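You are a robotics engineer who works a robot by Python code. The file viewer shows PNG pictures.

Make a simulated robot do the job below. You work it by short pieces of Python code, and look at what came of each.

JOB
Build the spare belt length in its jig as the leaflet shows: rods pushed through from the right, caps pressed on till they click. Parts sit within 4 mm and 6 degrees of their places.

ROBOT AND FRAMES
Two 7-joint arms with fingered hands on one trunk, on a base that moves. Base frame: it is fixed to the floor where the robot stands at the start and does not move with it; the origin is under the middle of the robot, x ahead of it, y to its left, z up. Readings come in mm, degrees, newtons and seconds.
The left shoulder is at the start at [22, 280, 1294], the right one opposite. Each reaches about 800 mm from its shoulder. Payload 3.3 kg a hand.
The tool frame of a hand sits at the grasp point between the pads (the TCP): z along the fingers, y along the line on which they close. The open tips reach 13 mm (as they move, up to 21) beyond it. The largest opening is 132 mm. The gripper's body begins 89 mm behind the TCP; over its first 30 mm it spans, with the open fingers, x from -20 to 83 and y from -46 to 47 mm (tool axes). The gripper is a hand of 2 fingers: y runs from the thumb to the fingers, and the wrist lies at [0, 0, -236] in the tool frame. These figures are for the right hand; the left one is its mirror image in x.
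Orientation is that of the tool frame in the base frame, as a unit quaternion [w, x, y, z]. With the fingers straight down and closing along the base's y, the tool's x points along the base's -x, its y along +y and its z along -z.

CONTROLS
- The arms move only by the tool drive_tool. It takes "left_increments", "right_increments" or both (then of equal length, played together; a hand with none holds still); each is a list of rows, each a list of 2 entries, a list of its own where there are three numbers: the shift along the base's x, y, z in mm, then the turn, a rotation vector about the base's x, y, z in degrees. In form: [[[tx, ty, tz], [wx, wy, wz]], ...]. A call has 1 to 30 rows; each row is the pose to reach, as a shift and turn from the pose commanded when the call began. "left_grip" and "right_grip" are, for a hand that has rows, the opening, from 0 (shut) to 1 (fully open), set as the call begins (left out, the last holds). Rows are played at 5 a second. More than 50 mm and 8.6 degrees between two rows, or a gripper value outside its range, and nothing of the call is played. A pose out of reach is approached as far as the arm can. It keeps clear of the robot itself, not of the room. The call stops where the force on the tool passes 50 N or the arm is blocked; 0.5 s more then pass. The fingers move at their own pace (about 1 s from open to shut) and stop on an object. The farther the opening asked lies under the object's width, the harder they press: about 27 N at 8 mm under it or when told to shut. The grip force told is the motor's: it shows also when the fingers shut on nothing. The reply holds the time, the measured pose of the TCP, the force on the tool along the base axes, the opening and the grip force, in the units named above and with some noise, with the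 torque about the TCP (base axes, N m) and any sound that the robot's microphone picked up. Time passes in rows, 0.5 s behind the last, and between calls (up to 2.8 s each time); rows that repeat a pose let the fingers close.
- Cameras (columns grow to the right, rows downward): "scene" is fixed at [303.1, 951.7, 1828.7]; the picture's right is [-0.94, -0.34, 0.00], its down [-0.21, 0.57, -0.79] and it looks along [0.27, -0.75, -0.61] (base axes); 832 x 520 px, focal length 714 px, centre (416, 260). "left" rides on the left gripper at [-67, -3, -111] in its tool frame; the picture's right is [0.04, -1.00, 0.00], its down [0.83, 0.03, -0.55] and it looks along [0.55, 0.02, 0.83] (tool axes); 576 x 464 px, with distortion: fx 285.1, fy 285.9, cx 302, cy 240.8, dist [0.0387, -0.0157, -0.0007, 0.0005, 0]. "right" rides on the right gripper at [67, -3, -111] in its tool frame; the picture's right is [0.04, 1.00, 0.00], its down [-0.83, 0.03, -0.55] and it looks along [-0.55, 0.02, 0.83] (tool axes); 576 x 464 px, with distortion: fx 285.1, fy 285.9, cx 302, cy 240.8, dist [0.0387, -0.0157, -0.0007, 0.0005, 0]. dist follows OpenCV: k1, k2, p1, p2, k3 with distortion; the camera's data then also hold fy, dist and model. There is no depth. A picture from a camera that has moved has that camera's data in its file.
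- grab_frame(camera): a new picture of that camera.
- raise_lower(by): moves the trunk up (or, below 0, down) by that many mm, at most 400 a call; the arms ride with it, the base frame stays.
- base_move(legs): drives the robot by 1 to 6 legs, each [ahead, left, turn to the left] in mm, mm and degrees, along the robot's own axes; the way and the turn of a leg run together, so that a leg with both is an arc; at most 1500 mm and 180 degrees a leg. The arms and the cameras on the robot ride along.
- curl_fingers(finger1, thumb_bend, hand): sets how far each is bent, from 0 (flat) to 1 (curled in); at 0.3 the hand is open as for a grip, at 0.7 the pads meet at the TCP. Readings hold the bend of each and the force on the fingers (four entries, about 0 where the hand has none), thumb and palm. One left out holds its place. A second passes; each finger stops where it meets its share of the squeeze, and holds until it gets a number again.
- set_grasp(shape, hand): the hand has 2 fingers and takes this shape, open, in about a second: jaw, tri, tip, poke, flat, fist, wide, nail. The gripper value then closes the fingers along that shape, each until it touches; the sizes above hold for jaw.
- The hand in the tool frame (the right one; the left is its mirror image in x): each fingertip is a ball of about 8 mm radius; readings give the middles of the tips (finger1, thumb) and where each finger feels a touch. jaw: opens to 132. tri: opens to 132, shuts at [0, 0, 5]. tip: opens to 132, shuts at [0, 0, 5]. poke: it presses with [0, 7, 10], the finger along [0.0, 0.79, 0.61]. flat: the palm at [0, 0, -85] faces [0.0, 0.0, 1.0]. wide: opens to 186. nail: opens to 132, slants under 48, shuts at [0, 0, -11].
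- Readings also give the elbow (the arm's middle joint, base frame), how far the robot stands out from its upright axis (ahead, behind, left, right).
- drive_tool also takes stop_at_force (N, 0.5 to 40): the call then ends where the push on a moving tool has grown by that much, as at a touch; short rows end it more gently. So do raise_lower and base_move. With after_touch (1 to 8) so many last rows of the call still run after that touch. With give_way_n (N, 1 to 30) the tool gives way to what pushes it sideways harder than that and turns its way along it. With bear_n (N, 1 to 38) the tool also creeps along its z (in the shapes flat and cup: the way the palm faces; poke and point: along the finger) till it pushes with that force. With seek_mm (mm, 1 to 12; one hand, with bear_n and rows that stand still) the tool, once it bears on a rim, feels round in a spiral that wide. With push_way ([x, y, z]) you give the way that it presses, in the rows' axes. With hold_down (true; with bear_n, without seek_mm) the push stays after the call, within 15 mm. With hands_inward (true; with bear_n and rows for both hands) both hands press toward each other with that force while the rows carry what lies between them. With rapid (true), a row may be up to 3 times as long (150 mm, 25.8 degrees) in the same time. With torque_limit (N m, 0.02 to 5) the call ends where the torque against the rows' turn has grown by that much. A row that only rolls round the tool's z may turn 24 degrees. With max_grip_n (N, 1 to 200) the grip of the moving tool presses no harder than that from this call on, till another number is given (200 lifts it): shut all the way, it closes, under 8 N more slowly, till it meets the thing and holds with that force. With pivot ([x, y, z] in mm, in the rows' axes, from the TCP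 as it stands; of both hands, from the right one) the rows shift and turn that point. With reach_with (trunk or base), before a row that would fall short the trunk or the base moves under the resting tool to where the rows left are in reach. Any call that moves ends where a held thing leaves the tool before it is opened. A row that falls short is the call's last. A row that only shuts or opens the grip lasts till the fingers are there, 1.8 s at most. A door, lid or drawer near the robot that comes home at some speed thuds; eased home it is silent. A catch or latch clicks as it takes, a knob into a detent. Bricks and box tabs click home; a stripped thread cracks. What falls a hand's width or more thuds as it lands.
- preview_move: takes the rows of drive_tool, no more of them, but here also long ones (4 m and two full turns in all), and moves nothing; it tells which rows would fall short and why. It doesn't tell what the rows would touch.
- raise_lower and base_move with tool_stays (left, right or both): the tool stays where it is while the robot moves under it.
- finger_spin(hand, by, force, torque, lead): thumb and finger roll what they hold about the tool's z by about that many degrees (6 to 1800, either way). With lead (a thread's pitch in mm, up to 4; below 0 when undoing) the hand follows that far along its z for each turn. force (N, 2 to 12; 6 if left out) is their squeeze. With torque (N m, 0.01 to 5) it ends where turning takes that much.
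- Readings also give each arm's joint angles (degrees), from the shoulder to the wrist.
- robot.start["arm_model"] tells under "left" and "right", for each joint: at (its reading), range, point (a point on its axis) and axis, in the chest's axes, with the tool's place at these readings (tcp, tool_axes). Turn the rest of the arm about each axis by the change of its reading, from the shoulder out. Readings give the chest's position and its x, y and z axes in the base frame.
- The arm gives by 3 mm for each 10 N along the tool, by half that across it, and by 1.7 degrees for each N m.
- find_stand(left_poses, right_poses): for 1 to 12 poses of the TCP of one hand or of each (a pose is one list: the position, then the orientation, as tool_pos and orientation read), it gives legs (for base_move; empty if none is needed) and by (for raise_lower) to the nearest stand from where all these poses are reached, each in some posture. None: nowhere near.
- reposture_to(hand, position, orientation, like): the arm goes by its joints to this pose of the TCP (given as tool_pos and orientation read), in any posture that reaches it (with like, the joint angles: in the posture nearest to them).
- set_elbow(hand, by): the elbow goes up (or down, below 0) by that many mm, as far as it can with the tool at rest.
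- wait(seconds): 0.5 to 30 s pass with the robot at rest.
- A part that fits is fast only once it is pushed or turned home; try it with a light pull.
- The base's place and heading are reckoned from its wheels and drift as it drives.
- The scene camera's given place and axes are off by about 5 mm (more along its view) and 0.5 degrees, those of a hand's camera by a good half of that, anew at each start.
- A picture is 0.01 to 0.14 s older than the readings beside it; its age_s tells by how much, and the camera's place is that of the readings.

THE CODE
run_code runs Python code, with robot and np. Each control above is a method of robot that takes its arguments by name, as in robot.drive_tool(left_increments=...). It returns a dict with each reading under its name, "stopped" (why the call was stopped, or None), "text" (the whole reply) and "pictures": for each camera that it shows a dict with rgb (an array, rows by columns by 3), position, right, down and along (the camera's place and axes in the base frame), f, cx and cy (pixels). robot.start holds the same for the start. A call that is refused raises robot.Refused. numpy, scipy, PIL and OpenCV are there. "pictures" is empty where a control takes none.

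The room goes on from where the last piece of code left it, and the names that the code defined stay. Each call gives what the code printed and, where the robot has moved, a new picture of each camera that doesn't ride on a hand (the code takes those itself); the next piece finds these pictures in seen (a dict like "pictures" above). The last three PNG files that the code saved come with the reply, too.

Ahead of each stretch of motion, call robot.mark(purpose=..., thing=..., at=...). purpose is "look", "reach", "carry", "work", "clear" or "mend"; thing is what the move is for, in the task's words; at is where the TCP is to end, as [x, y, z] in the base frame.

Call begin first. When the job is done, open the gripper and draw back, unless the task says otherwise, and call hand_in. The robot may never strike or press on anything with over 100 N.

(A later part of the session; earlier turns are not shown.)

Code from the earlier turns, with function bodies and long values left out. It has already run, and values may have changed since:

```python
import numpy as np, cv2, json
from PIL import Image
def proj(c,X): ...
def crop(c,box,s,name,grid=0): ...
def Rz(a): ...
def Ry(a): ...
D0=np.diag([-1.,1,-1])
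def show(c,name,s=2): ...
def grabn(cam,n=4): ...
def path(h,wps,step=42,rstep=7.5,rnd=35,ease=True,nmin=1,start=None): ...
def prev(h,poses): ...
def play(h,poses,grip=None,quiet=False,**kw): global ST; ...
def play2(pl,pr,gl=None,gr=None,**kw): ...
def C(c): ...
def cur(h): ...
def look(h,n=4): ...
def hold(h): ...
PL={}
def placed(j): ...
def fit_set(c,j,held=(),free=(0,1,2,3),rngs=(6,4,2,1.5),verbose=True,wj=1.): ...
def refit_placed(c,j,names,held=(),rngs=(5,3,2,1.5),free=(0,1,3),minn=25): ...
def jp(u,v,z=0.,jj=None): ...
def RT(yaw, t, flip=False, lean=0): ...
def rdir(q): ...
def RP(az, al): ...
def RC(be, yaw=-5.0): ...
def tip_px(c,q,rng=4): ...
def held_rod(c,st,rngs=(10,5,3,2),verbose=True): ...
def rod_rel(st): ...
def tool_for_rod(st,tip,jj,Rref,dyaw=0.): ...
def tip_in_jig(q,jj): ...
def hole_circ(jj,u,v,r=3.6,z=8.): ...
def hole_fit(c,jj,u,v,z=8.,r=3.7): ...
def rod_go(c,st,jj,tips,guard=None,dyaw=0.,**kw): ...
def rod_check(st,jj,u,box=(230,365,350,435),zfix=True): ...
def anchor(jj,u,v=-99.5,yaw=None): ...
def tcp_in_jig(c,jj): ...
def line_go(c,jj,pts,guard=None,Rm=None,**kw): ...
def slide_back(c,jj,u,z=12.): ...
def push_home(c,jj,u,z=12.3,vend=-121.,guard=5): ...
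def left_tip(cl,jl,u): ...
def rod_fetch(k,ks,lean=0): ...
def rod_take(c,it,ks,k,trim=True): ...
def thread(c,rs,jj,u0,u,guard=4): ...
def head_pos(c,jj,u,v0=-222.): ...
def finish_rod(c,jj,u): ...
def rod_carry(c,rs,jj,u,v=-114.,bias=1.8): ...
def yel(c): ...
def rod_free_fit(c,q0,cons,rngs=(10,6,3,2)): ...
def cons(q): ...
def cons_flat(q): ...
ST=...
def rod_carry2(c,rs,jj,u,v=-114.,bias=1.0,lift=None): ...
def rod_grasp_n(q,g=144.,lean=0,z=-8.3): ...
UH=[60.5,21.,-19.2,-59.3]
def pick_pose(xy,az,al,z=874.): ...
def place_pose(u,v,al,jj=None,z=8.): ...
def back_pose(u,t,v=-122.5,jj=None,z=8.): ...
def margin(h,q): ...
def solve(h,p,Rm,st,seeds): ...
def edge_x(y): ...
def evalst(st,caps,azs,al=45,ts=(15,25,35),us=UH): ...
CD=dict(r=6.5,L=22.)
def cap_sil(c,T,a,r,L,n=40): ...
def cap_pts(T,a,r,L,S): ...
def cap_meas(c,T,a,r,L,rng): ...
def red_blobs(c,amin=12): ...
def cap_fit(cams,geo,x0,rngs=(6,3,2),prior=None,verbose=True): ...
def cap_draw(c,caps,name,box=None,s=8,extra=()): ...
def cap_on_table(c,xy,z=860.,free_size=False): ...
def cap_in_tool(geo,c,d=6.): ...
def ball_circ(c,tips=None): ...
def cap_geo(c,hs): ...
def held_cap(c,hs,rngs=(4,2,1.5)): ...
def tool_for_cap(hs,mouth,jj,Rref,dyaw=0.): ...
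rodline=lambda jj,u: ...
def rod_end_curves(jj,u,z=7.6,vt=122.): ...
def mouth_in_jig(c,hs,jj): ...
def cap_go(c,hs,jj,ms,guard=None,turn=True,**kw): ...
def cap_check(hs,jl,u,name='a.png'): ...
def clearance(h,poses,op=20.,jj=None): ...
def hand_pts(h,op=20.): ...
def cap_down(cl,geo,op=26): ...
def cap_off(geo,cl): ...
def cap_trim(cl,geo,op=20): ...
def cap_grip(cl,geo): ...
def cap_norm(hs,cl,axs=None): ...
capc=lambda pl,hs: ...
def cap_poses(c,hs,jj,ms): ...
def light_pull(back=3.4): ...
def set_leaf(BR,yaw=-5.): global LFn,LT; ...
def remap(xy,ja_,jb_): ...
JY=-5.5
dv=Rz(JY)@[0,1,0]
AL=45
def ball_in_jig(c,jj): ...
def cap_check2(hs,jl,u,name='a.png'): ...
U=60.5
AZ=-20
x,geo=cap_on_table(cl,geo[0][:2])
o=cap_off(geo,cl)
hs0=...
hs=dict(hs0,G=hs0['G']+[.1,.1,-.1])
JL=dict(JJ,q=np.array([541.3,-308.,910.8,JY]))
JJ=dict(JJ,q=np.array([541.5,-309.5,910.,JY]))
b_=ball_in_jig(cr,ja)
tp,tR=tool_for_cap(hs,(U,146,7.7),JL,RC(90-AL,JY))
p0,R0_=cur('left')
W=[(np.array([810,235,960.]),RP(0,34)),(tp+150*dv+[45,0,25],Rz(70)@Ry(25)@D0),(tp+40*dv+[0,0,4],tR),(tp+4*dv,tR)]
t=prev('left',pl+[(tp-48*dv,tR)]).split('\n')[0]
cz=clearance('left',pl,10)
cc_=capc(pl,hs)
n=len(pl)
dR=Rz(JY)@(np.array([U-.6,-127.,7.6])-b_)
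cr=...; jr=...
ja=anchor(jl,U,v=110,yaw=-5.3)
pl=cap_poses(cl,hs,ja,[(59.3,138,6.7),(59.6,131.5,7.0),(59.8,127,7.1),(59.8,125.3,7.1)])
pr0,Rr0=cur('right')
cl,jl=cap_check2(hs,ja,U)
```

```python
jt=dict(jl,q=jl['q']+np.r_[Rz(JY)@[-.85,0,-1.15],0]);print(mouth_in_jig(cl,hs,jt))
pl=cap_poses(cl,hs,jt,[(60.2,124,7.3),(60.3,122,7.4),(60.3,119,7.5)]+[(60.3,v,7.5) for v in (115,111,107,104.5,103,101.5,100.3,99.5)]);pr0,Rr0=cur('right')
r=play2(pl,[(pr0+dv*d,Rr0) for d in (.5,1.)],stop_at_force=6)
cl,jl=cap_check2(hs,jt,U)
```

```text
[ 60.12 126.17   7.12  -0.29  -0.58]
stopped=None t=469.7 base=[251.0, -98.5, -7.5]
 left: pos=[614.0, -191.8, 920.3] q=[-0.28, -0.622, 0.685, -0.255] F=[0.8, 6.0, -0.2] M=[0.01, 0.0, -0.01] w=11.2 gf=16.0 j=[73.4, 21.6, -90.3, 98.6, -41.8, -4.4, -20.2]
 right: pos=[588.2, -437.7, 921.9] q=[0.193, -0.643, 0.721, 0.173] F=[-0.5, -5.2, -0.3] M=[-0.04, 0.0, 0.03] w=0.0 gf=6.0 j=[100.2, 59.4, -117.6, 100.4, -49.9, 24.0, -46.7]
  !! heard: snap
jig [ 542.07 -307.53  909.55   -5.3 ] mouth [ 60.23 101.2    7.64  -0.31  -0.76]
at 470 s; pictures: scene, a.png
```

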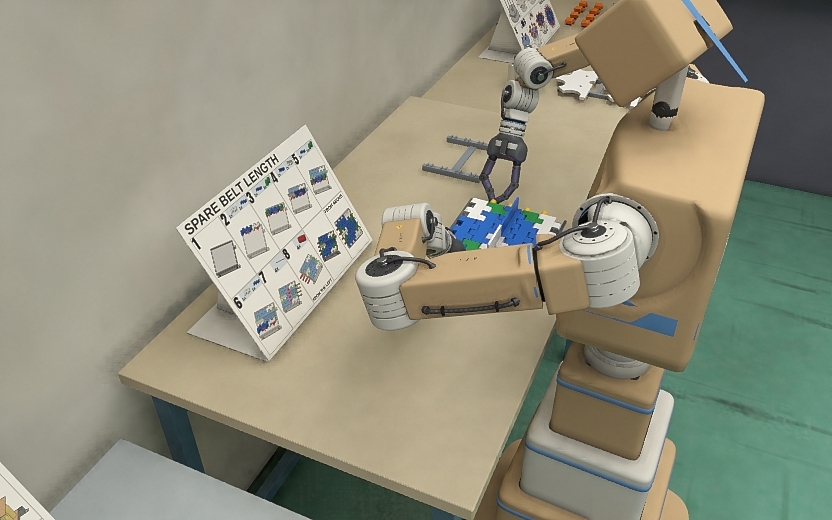

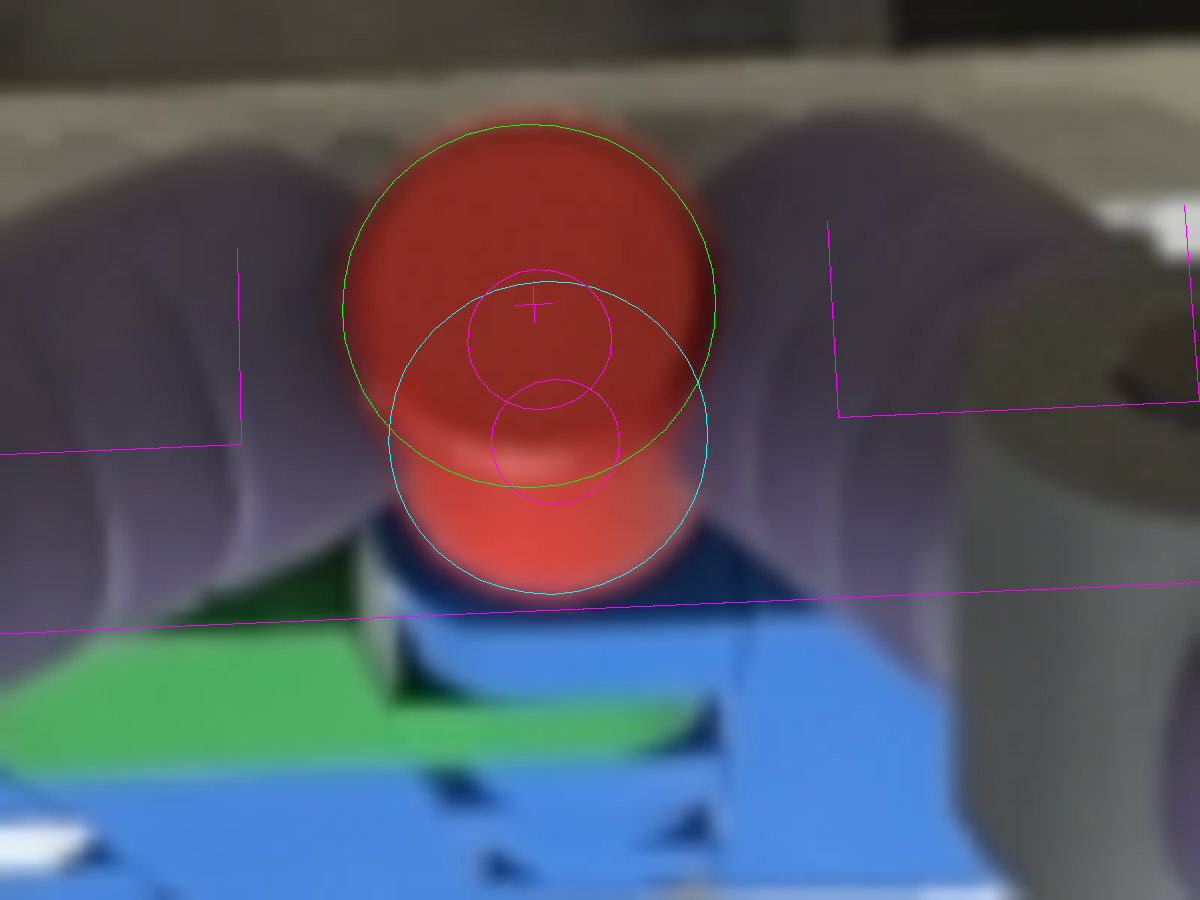

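```python
r=light_pull(3.2)
cl,jl=cap_check2(hs,jl,U)
```

```text
stopped=None t=470.6 base=[251.0, -98.5, -7.5]
 left: pos=[614.4, -190.4, 921.9] q=[-0.281, -0.621, 0.685, -0.256] F=[-0.3, 0.0, -1.2] M=[-0.01, 0.01, -0.05] w=11.2 gf=16.4 j=[73.3, 22.1, -90.3, 98.8, -41.8, -4.2, -20.4]
mean [-0.8, 0.68, -0.73] [0.11, -2.59, -0.12]
stopped=stopped in row 5 (left hand): the force on the tool changed by as much as was asked; the commanded pose now lies on the row's line, as far along as the tool got t=472.1 base=[251.1, -98.5, -7.5]
 left: pos=[614.1, -190.1, 921.6] q=[-0.281, -0.622, 0.685, -0.256] F=[-0.2, -0.5, -0.4] M=[-0.01, 0.01, -0.04] w=10.7 gf=16.4 j=[73.2, 22.2, -90.2, 99.1, -41.7, -4.4, -20.4]
[0.8, -2.4, -0.4] [13.9, 0.0, 0.0, 0.0, 13.8, 0.1]
jig [ 540.83 -307.53  910.24   -5.3 ] mouth [ 60.19 104.31   8.17  -0.29  -0.6 ]
at 472 s; pictures: scene, a.png
```

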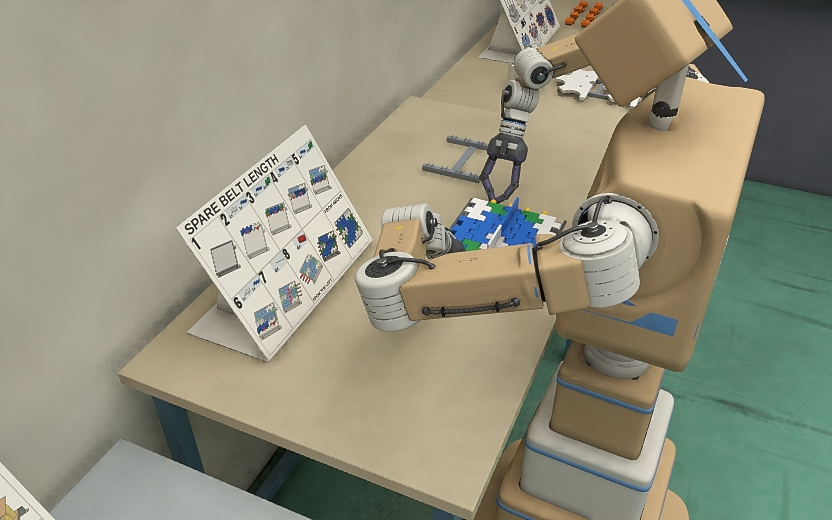

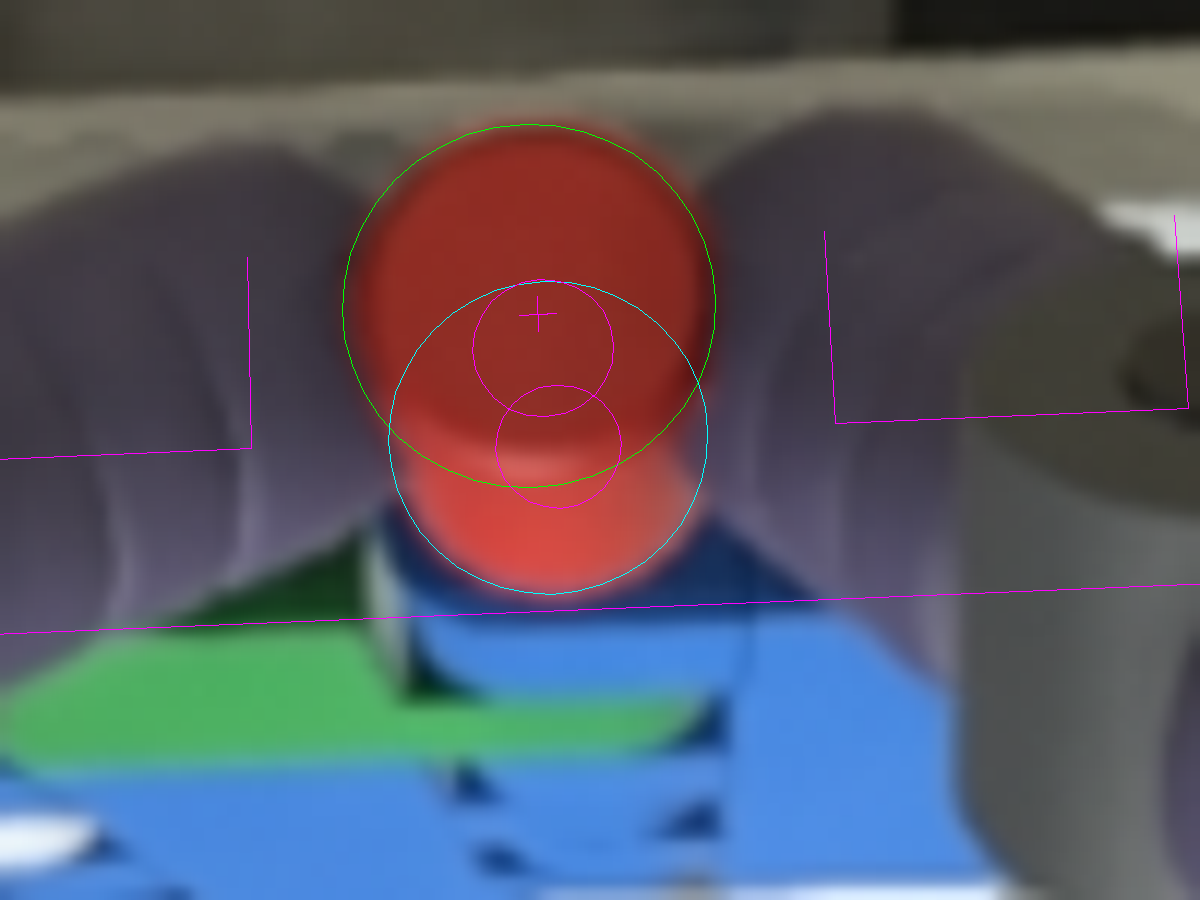

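```python
JY=-5.3;dv=Rz(JY)@[0,1,0];JJ=dict(JJ,q=np.array([541.5,-308.,910.3,JY]))
fL=(jp(20,185,135,JJ),RC(8,JY));fR=(jp(20,-190,135,JJ),RT(JY,8))
robot.mark(purpose='clear',thing='red cap',at=fL[0].tolist())
r=play('left',hold('left'),grip=19/132);print(ST['left_finger forces'],ST['left_fingertips'])
p0,R0_=cur('left');pr0,Rr0=cur('right');ft=ST['left_fingertips']
pl=path('left',[(p0+30*dv+[0,0,20],R0_),fL],rnd=25,step=34);pr=path('right',[(pr0-24*dv+[0,0,10],Rr0),fR],rnd=22,step=30)
print(len(pl),len(pr),prev('left',pl).split('\n')[0],prev('right',pr).split('\n')[0],clearance('left',pl,20).T[0],clearance('right',pr,0).T[0])
if ft[0][1]-ft[1][1]>32:
    r=play2(pl[:3],pr[:3])
    r=play2(path('left',[fL],step=34),path('right',[fR],step=34),gl=1.,gr=1.)
    cl=look('left',6);cr=look('right',6);show(cl,'a.png',2);show(cr,'b.png',2)
```

```text
stopped=None t=473.4 base=[251.0, -98.5, -7.5]
 left: pos=[613.8, -191.4, 922.7] q=[-0.281, -0.622, 0.685, -0.256] F=[0.4, 0.5, 0.7] M=[0.01, 0.02, 0.0] w=19.6 gf=0.1 j=[73.3, 22.2, -90.2, 99.1, -41.8, -4.4, -20.3]
[0.3, 0.1, 0.0, 0.0, 0.1, 0.0] [[-0.5, 17.3, 5.2], [-0.2, -17.2, 4.8]]
7 7 every row is in reach every row is in reach [  2  27  47  68  84 102 110] [ -1  20  42  65  86 105 114]
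stopped=None t=474.5 base=[251.0, -98.5, -7.5]
 left: pos=[604.1, -149.0, 973.9] q=[-0.216, -0.646, 0.705, -0.198] F=[-0.2, 0.0, -1.0] M=[-0.01, -0.01, 0.01] w=18.2 gf=0.0 j=[85.7, 22.7, -87.4, 108.7, -57.9, -2.9, -3.7]
 right: pos=[571.9, -474.1, 965.2] q=[0.15, -0.656, 0.728, 0.131] F=[0.2, 0.3, 1.6] M=[0.0, -0.03, 0.01] w=0.0 gf=6.1 j=[110.9, 62.9, -117.1, 105.0, -63.1, 23.5, -47.0]
stopped=None t=476.0 base=[251.0, -98.5, -7.5]
 left: pos=[578.8, -126.0, 1044.6] q=[-0.054, -0.674, 0.735, -0.046] F=[0.6, -0.4, -0.8] M=[0.01, 0.01, 0.04] w=131.5 gf=0.1 j=[114.0, 3.1, -94.3, 102.2, -73.4, 20.1, 15.4]
 right: pos=[545.3, -497.2, 1046.6] q=[0.05, -0.669, 0.74, 0.049] F=[0.4, -0.6, -0.7] M=[0.03, 0.01, -0.01] w=131.2 gf=0.1 j=[133.6, 56.8, -123.7, 114.4, -77.5, 26.6, -37.3]
at 476 s; pictures: scene, a.png, b.png
```

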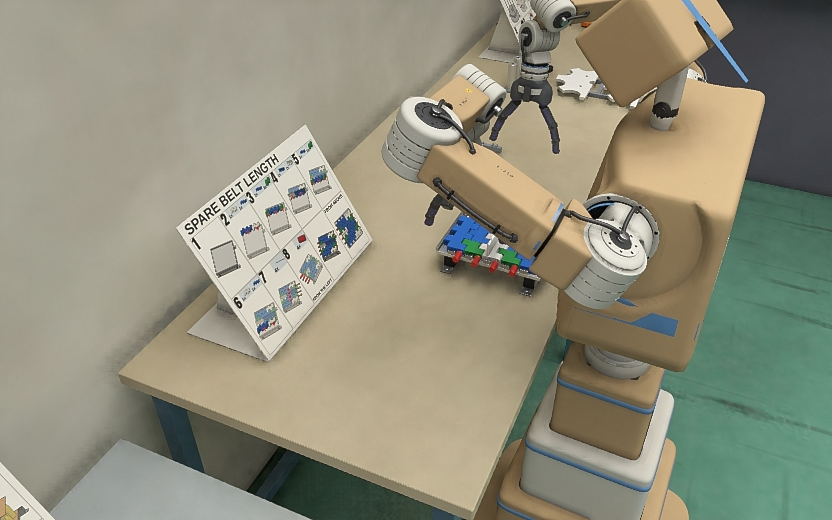

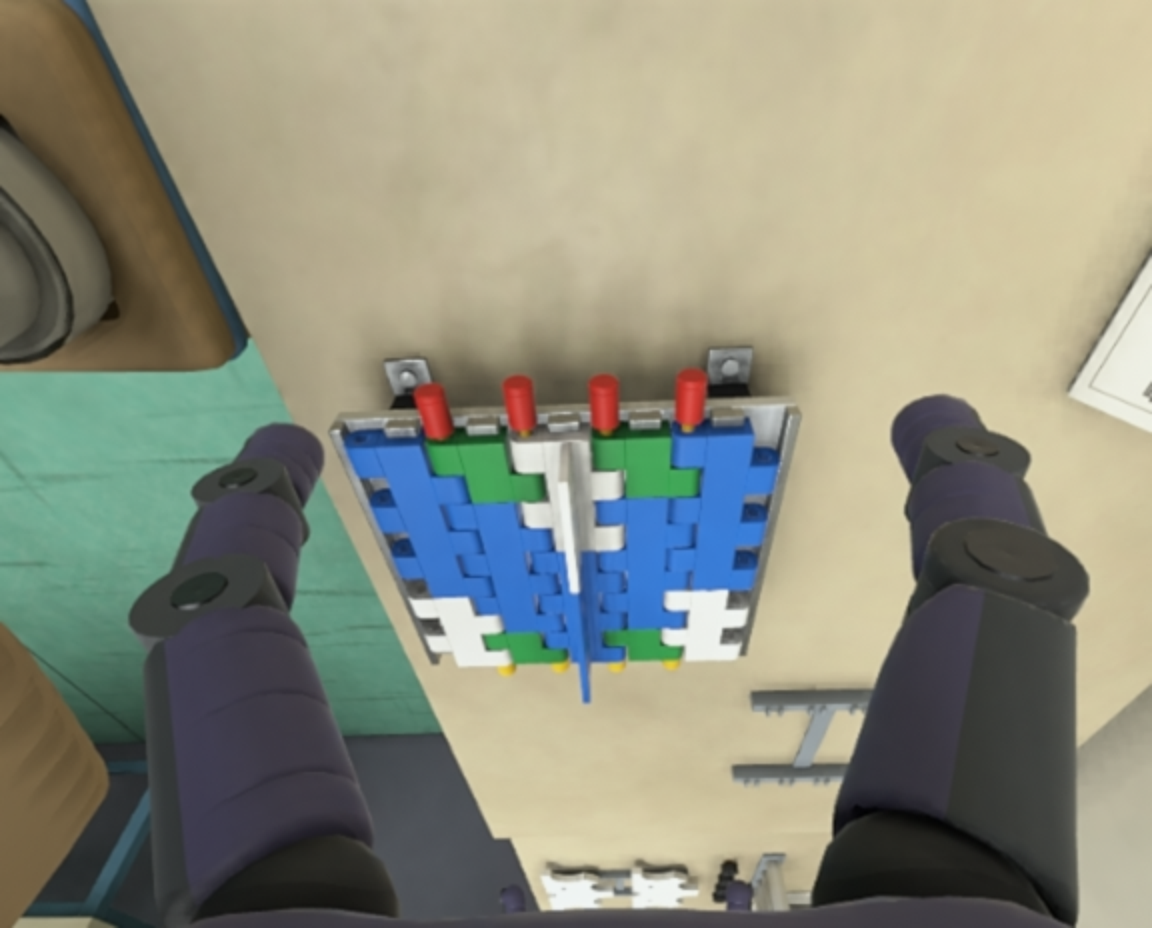

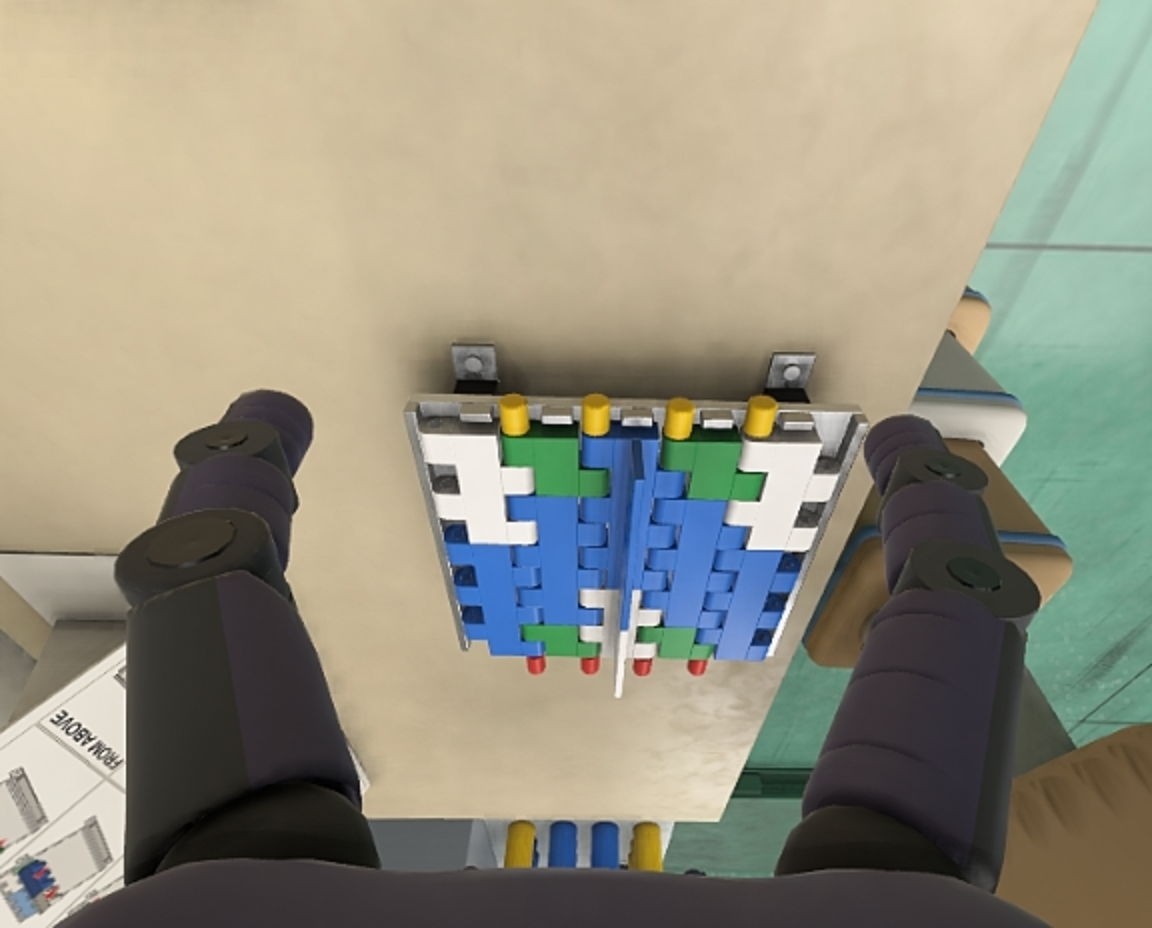

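```python
jfl=fit_set(C(cl),JJ,rngs=(6,4,2,1.5));jfr=fit_set(C(cr),JJ,rngs=(6,4,2,1.5))
def orth_j(c,jj,z,ur,vr,s):
    uu,vv=np.meshgrid(np.arange(ur[1],ur[0],-1/s),np.arange(vr[1],vr[0],-1/s),indexing='ij')
    X=np.stack([uu,vv,np.full_like(uu,z)],-1).reshape(-1,3)@Rz(jj['q'][3]).T+jj['q'][:3];uv=proj(C(c),X).reshape(uu.shape+(2,)).astype(np.float32)
    return cv2.remap(c['rgb'],uv[...,0],uv[...,1],cv2.INTER_CUBIC)
crop(cl,(180,165,400,240),6.5,'a.png');crop(cr,(220,175,440,240),6.5,'b.png')
Image.fromarray(np.hstack([orth_j(cl,jfl,15.5,(-125,125),(0,140),4),orth_j(cr,jfr,15.5,(-125,125),(-140,0),4)])).save('c.png')
D_=Rz(jfl['q'][3])@[0,-1,0]
for u in UH:
    x=cap_fit([C(cl)],lambda x,i:(jp(x[0],x[1],7.6,jfl),D_,CD['r'],CD['L']),[u,125.],rngs=(4,2,1.5))
print([(o['name'],o['n'],np.round(o['q'],1).tolist()) for o in placed(dict(JJ,q=np.zeros(4)))])
```

```text
set [538.63, -308.12, 911.8, -5.59] ([(205, 227), (151, 158), (92, 95), (48, 49), (67, 72), (125, 136), (151, 155), (152, 173), (63, 67), (40, 47), (95, 117), (139, 146), (89, 96)], 0.4)
set [541.68, -310.78, 910.0, -5.29] ([(218, 222), (136, 141), (103, 104), (61, 66), (50, 50), (132, 135), (126, 126), (191, 205), (49, 50), (54, 66), (120, 124), (136, 140), (103, 113)], 0.46)
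cap [60.63, 127.35] [(34, 58)] 0.22
cap [20.26, 126.17] [(43, 58)] 0.3
cap [-19.06, 127.39] [(48, 58)] 0.38
cap [-60.15, 124.37] [(22, 58)] 0.19
[('B4', 6, [79.8, 39.9, 0.0, -0.2]), ('W2', 4, [79.8, -58.9, 0.0, -0.5]), ('G4', 2, [41.0, -78.2, 0.0, 0.6]), ('G1', 2, [40.7, 79.8, 0.0, 0.2]), ('B1', 6, [40.4, 0.6, 0.0, 0.0]), ('WF', 4, [0.8, 60.0, 0.0, -0.4]), ('BF', 6, [0.8, -38.4, 0.0, 0.5]), ('G3', 2, [-39.2, 80.0, 0.0, -1.1]), ('G2', 2, [-38.6, -80.0, 0.0, 0.9]), ('B3', 6, [-39.3, -0.7, 0.0, 0.1]), ('B2', 6, [-79.7, 40.5, 0.0, -0.4]), ('W1', 4, [-79.3, -61.0, 0.0, 0.1])]
at 476 s; pictures: a.png, b.png, c.png
```

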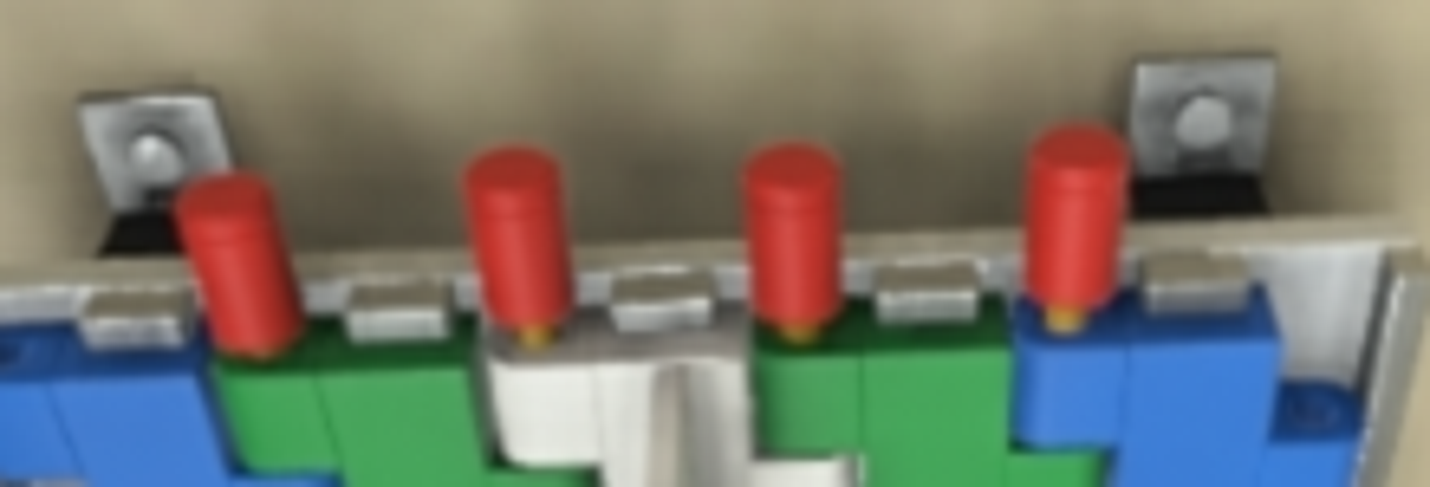

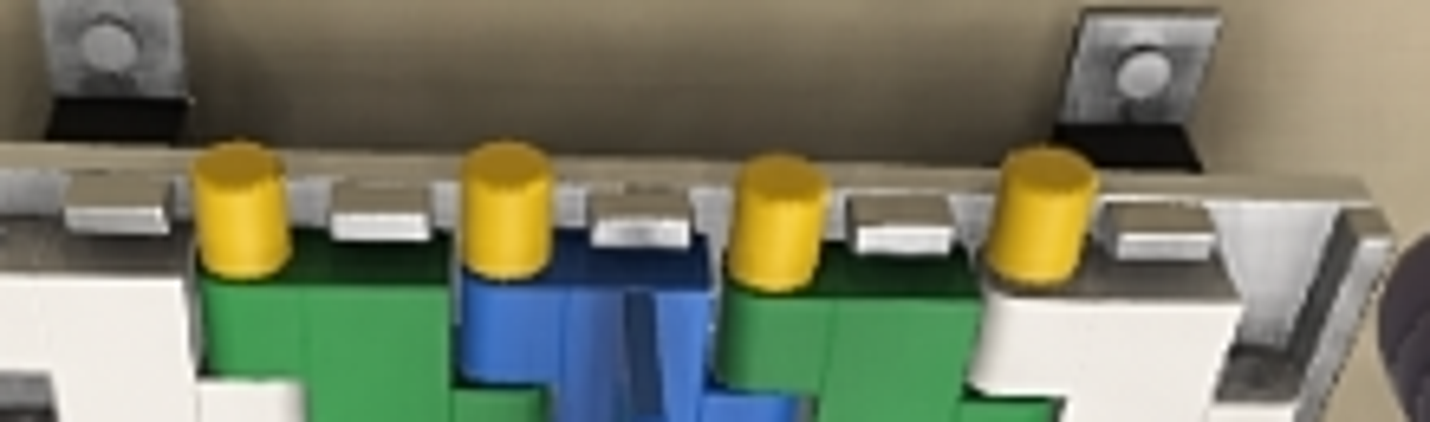

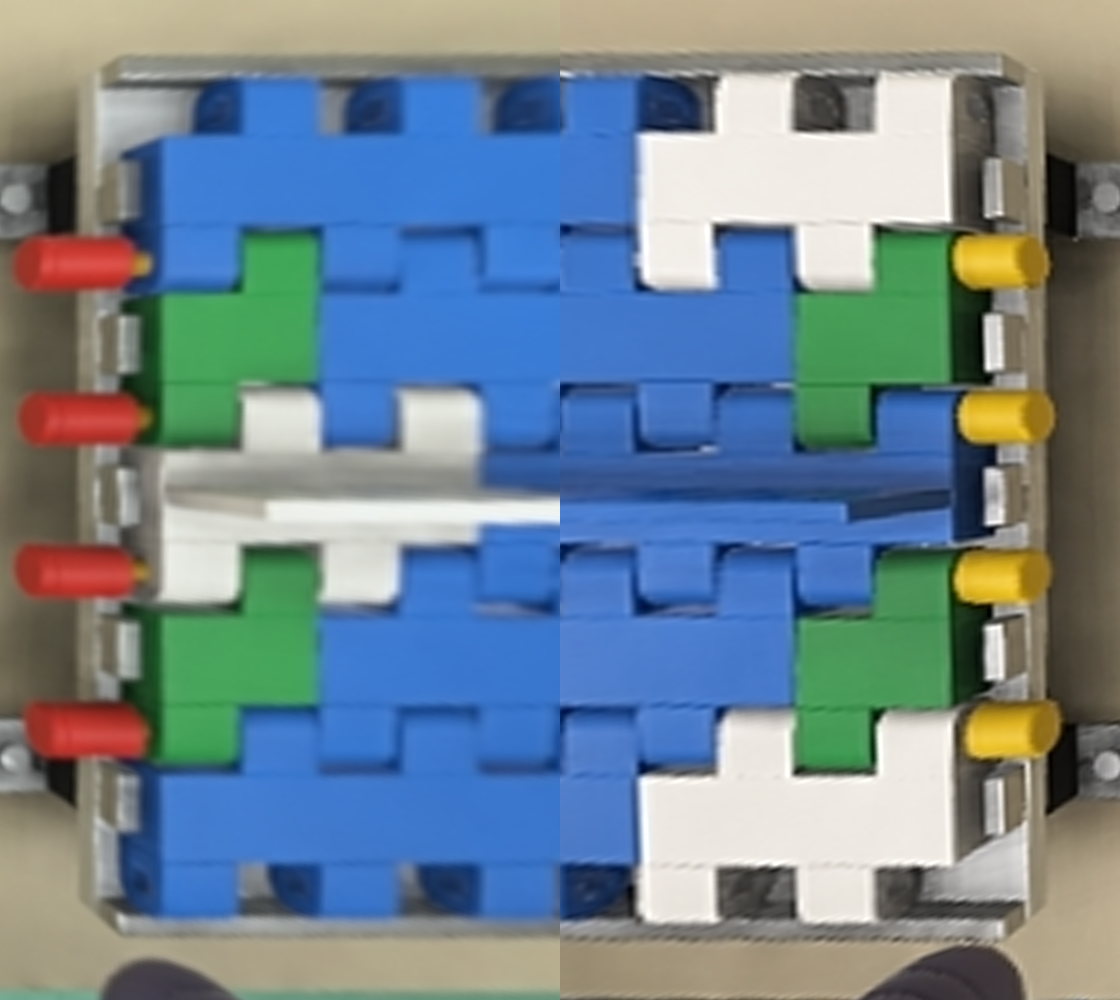

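```python
import copy
PLsave=copy.deepcopy(PL)
nom={'B4':(80,40),'W2':(80,-60),'G4':(40,-80),'G1':(40,80),'B1':(40,0),'WF':(0,60),'BF':(0,-40),'G3':(-40,80),'G2':(-40,-80),'B3':(-40,0),'B2':(-80,40),'W1':(-80,-60)}
for c_,jf,names_ in ((cl,jfl,['B4','G1','B1','WF','G3','B3','B2']),(cr,jfr,['W2','G4','B1','BF','G2','B3','W1'])):
    refit_placed(C(c_),jf,names_,rngs=(3,2,1.5))
for k,v in PL.items():print(k,np.round(np.array(v['uv'][:2])-nom[k],1),round(float(v['uv'][2]),1))
sc=grabn('scene',4);show(sc,'a.png',1.5)
```

```text
B4 in jig [79.94 40.03  0.    0.21] (151, 159, 0.23) 
G1 in jig [39.62 80.16  0.   -2.4 ] (62, 67, 0.3) 
B1 in jig [40.88  0.85  0.    0.47] (123, 131, 0.38) 
WF in jig [ 0.79 60.22  0.   -0.61] (142, 146, 0.26) 
G3 in jig [-39.99  80.07   0.     0.16] (65, 70, 0.28) 
B3 in jig [-39.93   0.63   0.    -1.18] (117, 128, 0.39) 
B2 in jig [-79.45  40.22   0.    -0.26] (138, 145, 0.25) 
W2 in jig [ 80.72 -58.71   0.     0.2 ] (103, 106, 0.23) 
G4 in jig [ 40.49 -77.96   0.     1.23] (68, 72, 0.18) 
B1 in jig [40.75  0.89  0.    1.03] (134, 137, 0.42) 
BF in jig [  0.66 -38.8    0.    -0.19] (197, 210, 0.35) 
G2 in jig [-40.96 -78.08   0.     1.3 ] (65, 69, 0.22) 
B3 in jig [-40.12   0.61   0.    -1.09] (131, 132, 0.4) 
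W1 in jig [-80.12 -59.06   0.     0.34] (103, 108, 0.22) 
B4 [-0.1  0. ] 0.2
W2 [0.7 1.3] 0.2
G4 [0.5 2. ] 1.2
G1 [-0.4  0.2] -2.4
B1 [0.8 0.9] 1.0
WF [0.8 0.2] -0.6
BF [0.7 1.2] -0.2
G3 [0.  0.1] 0.2
G2 [-1.   1.9] 1.3
B3 [-0.1  0.6] -1.1
B2 [0.6 0.2] -0.3
W1 [-0.1  0.9] 0.3
at 476 s; pictures: a.png
```

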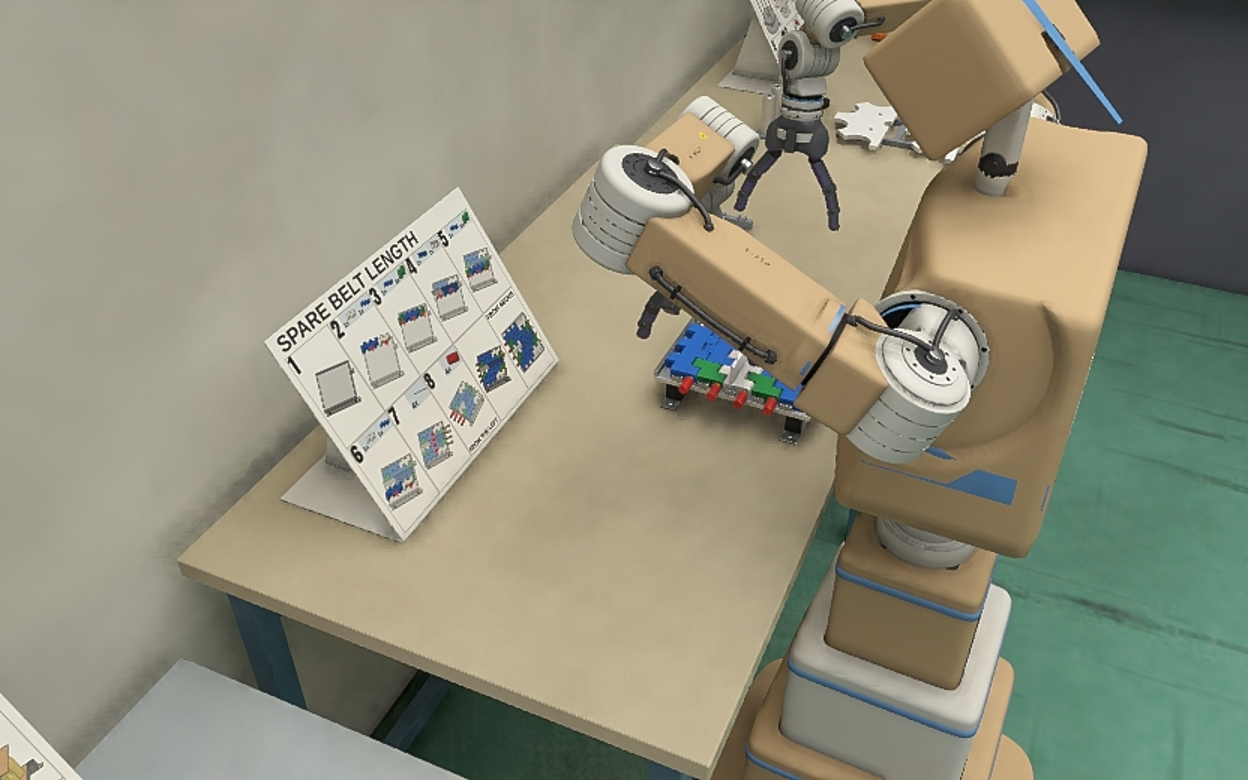

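Request:
hand_in()

```text
Handed in.
```

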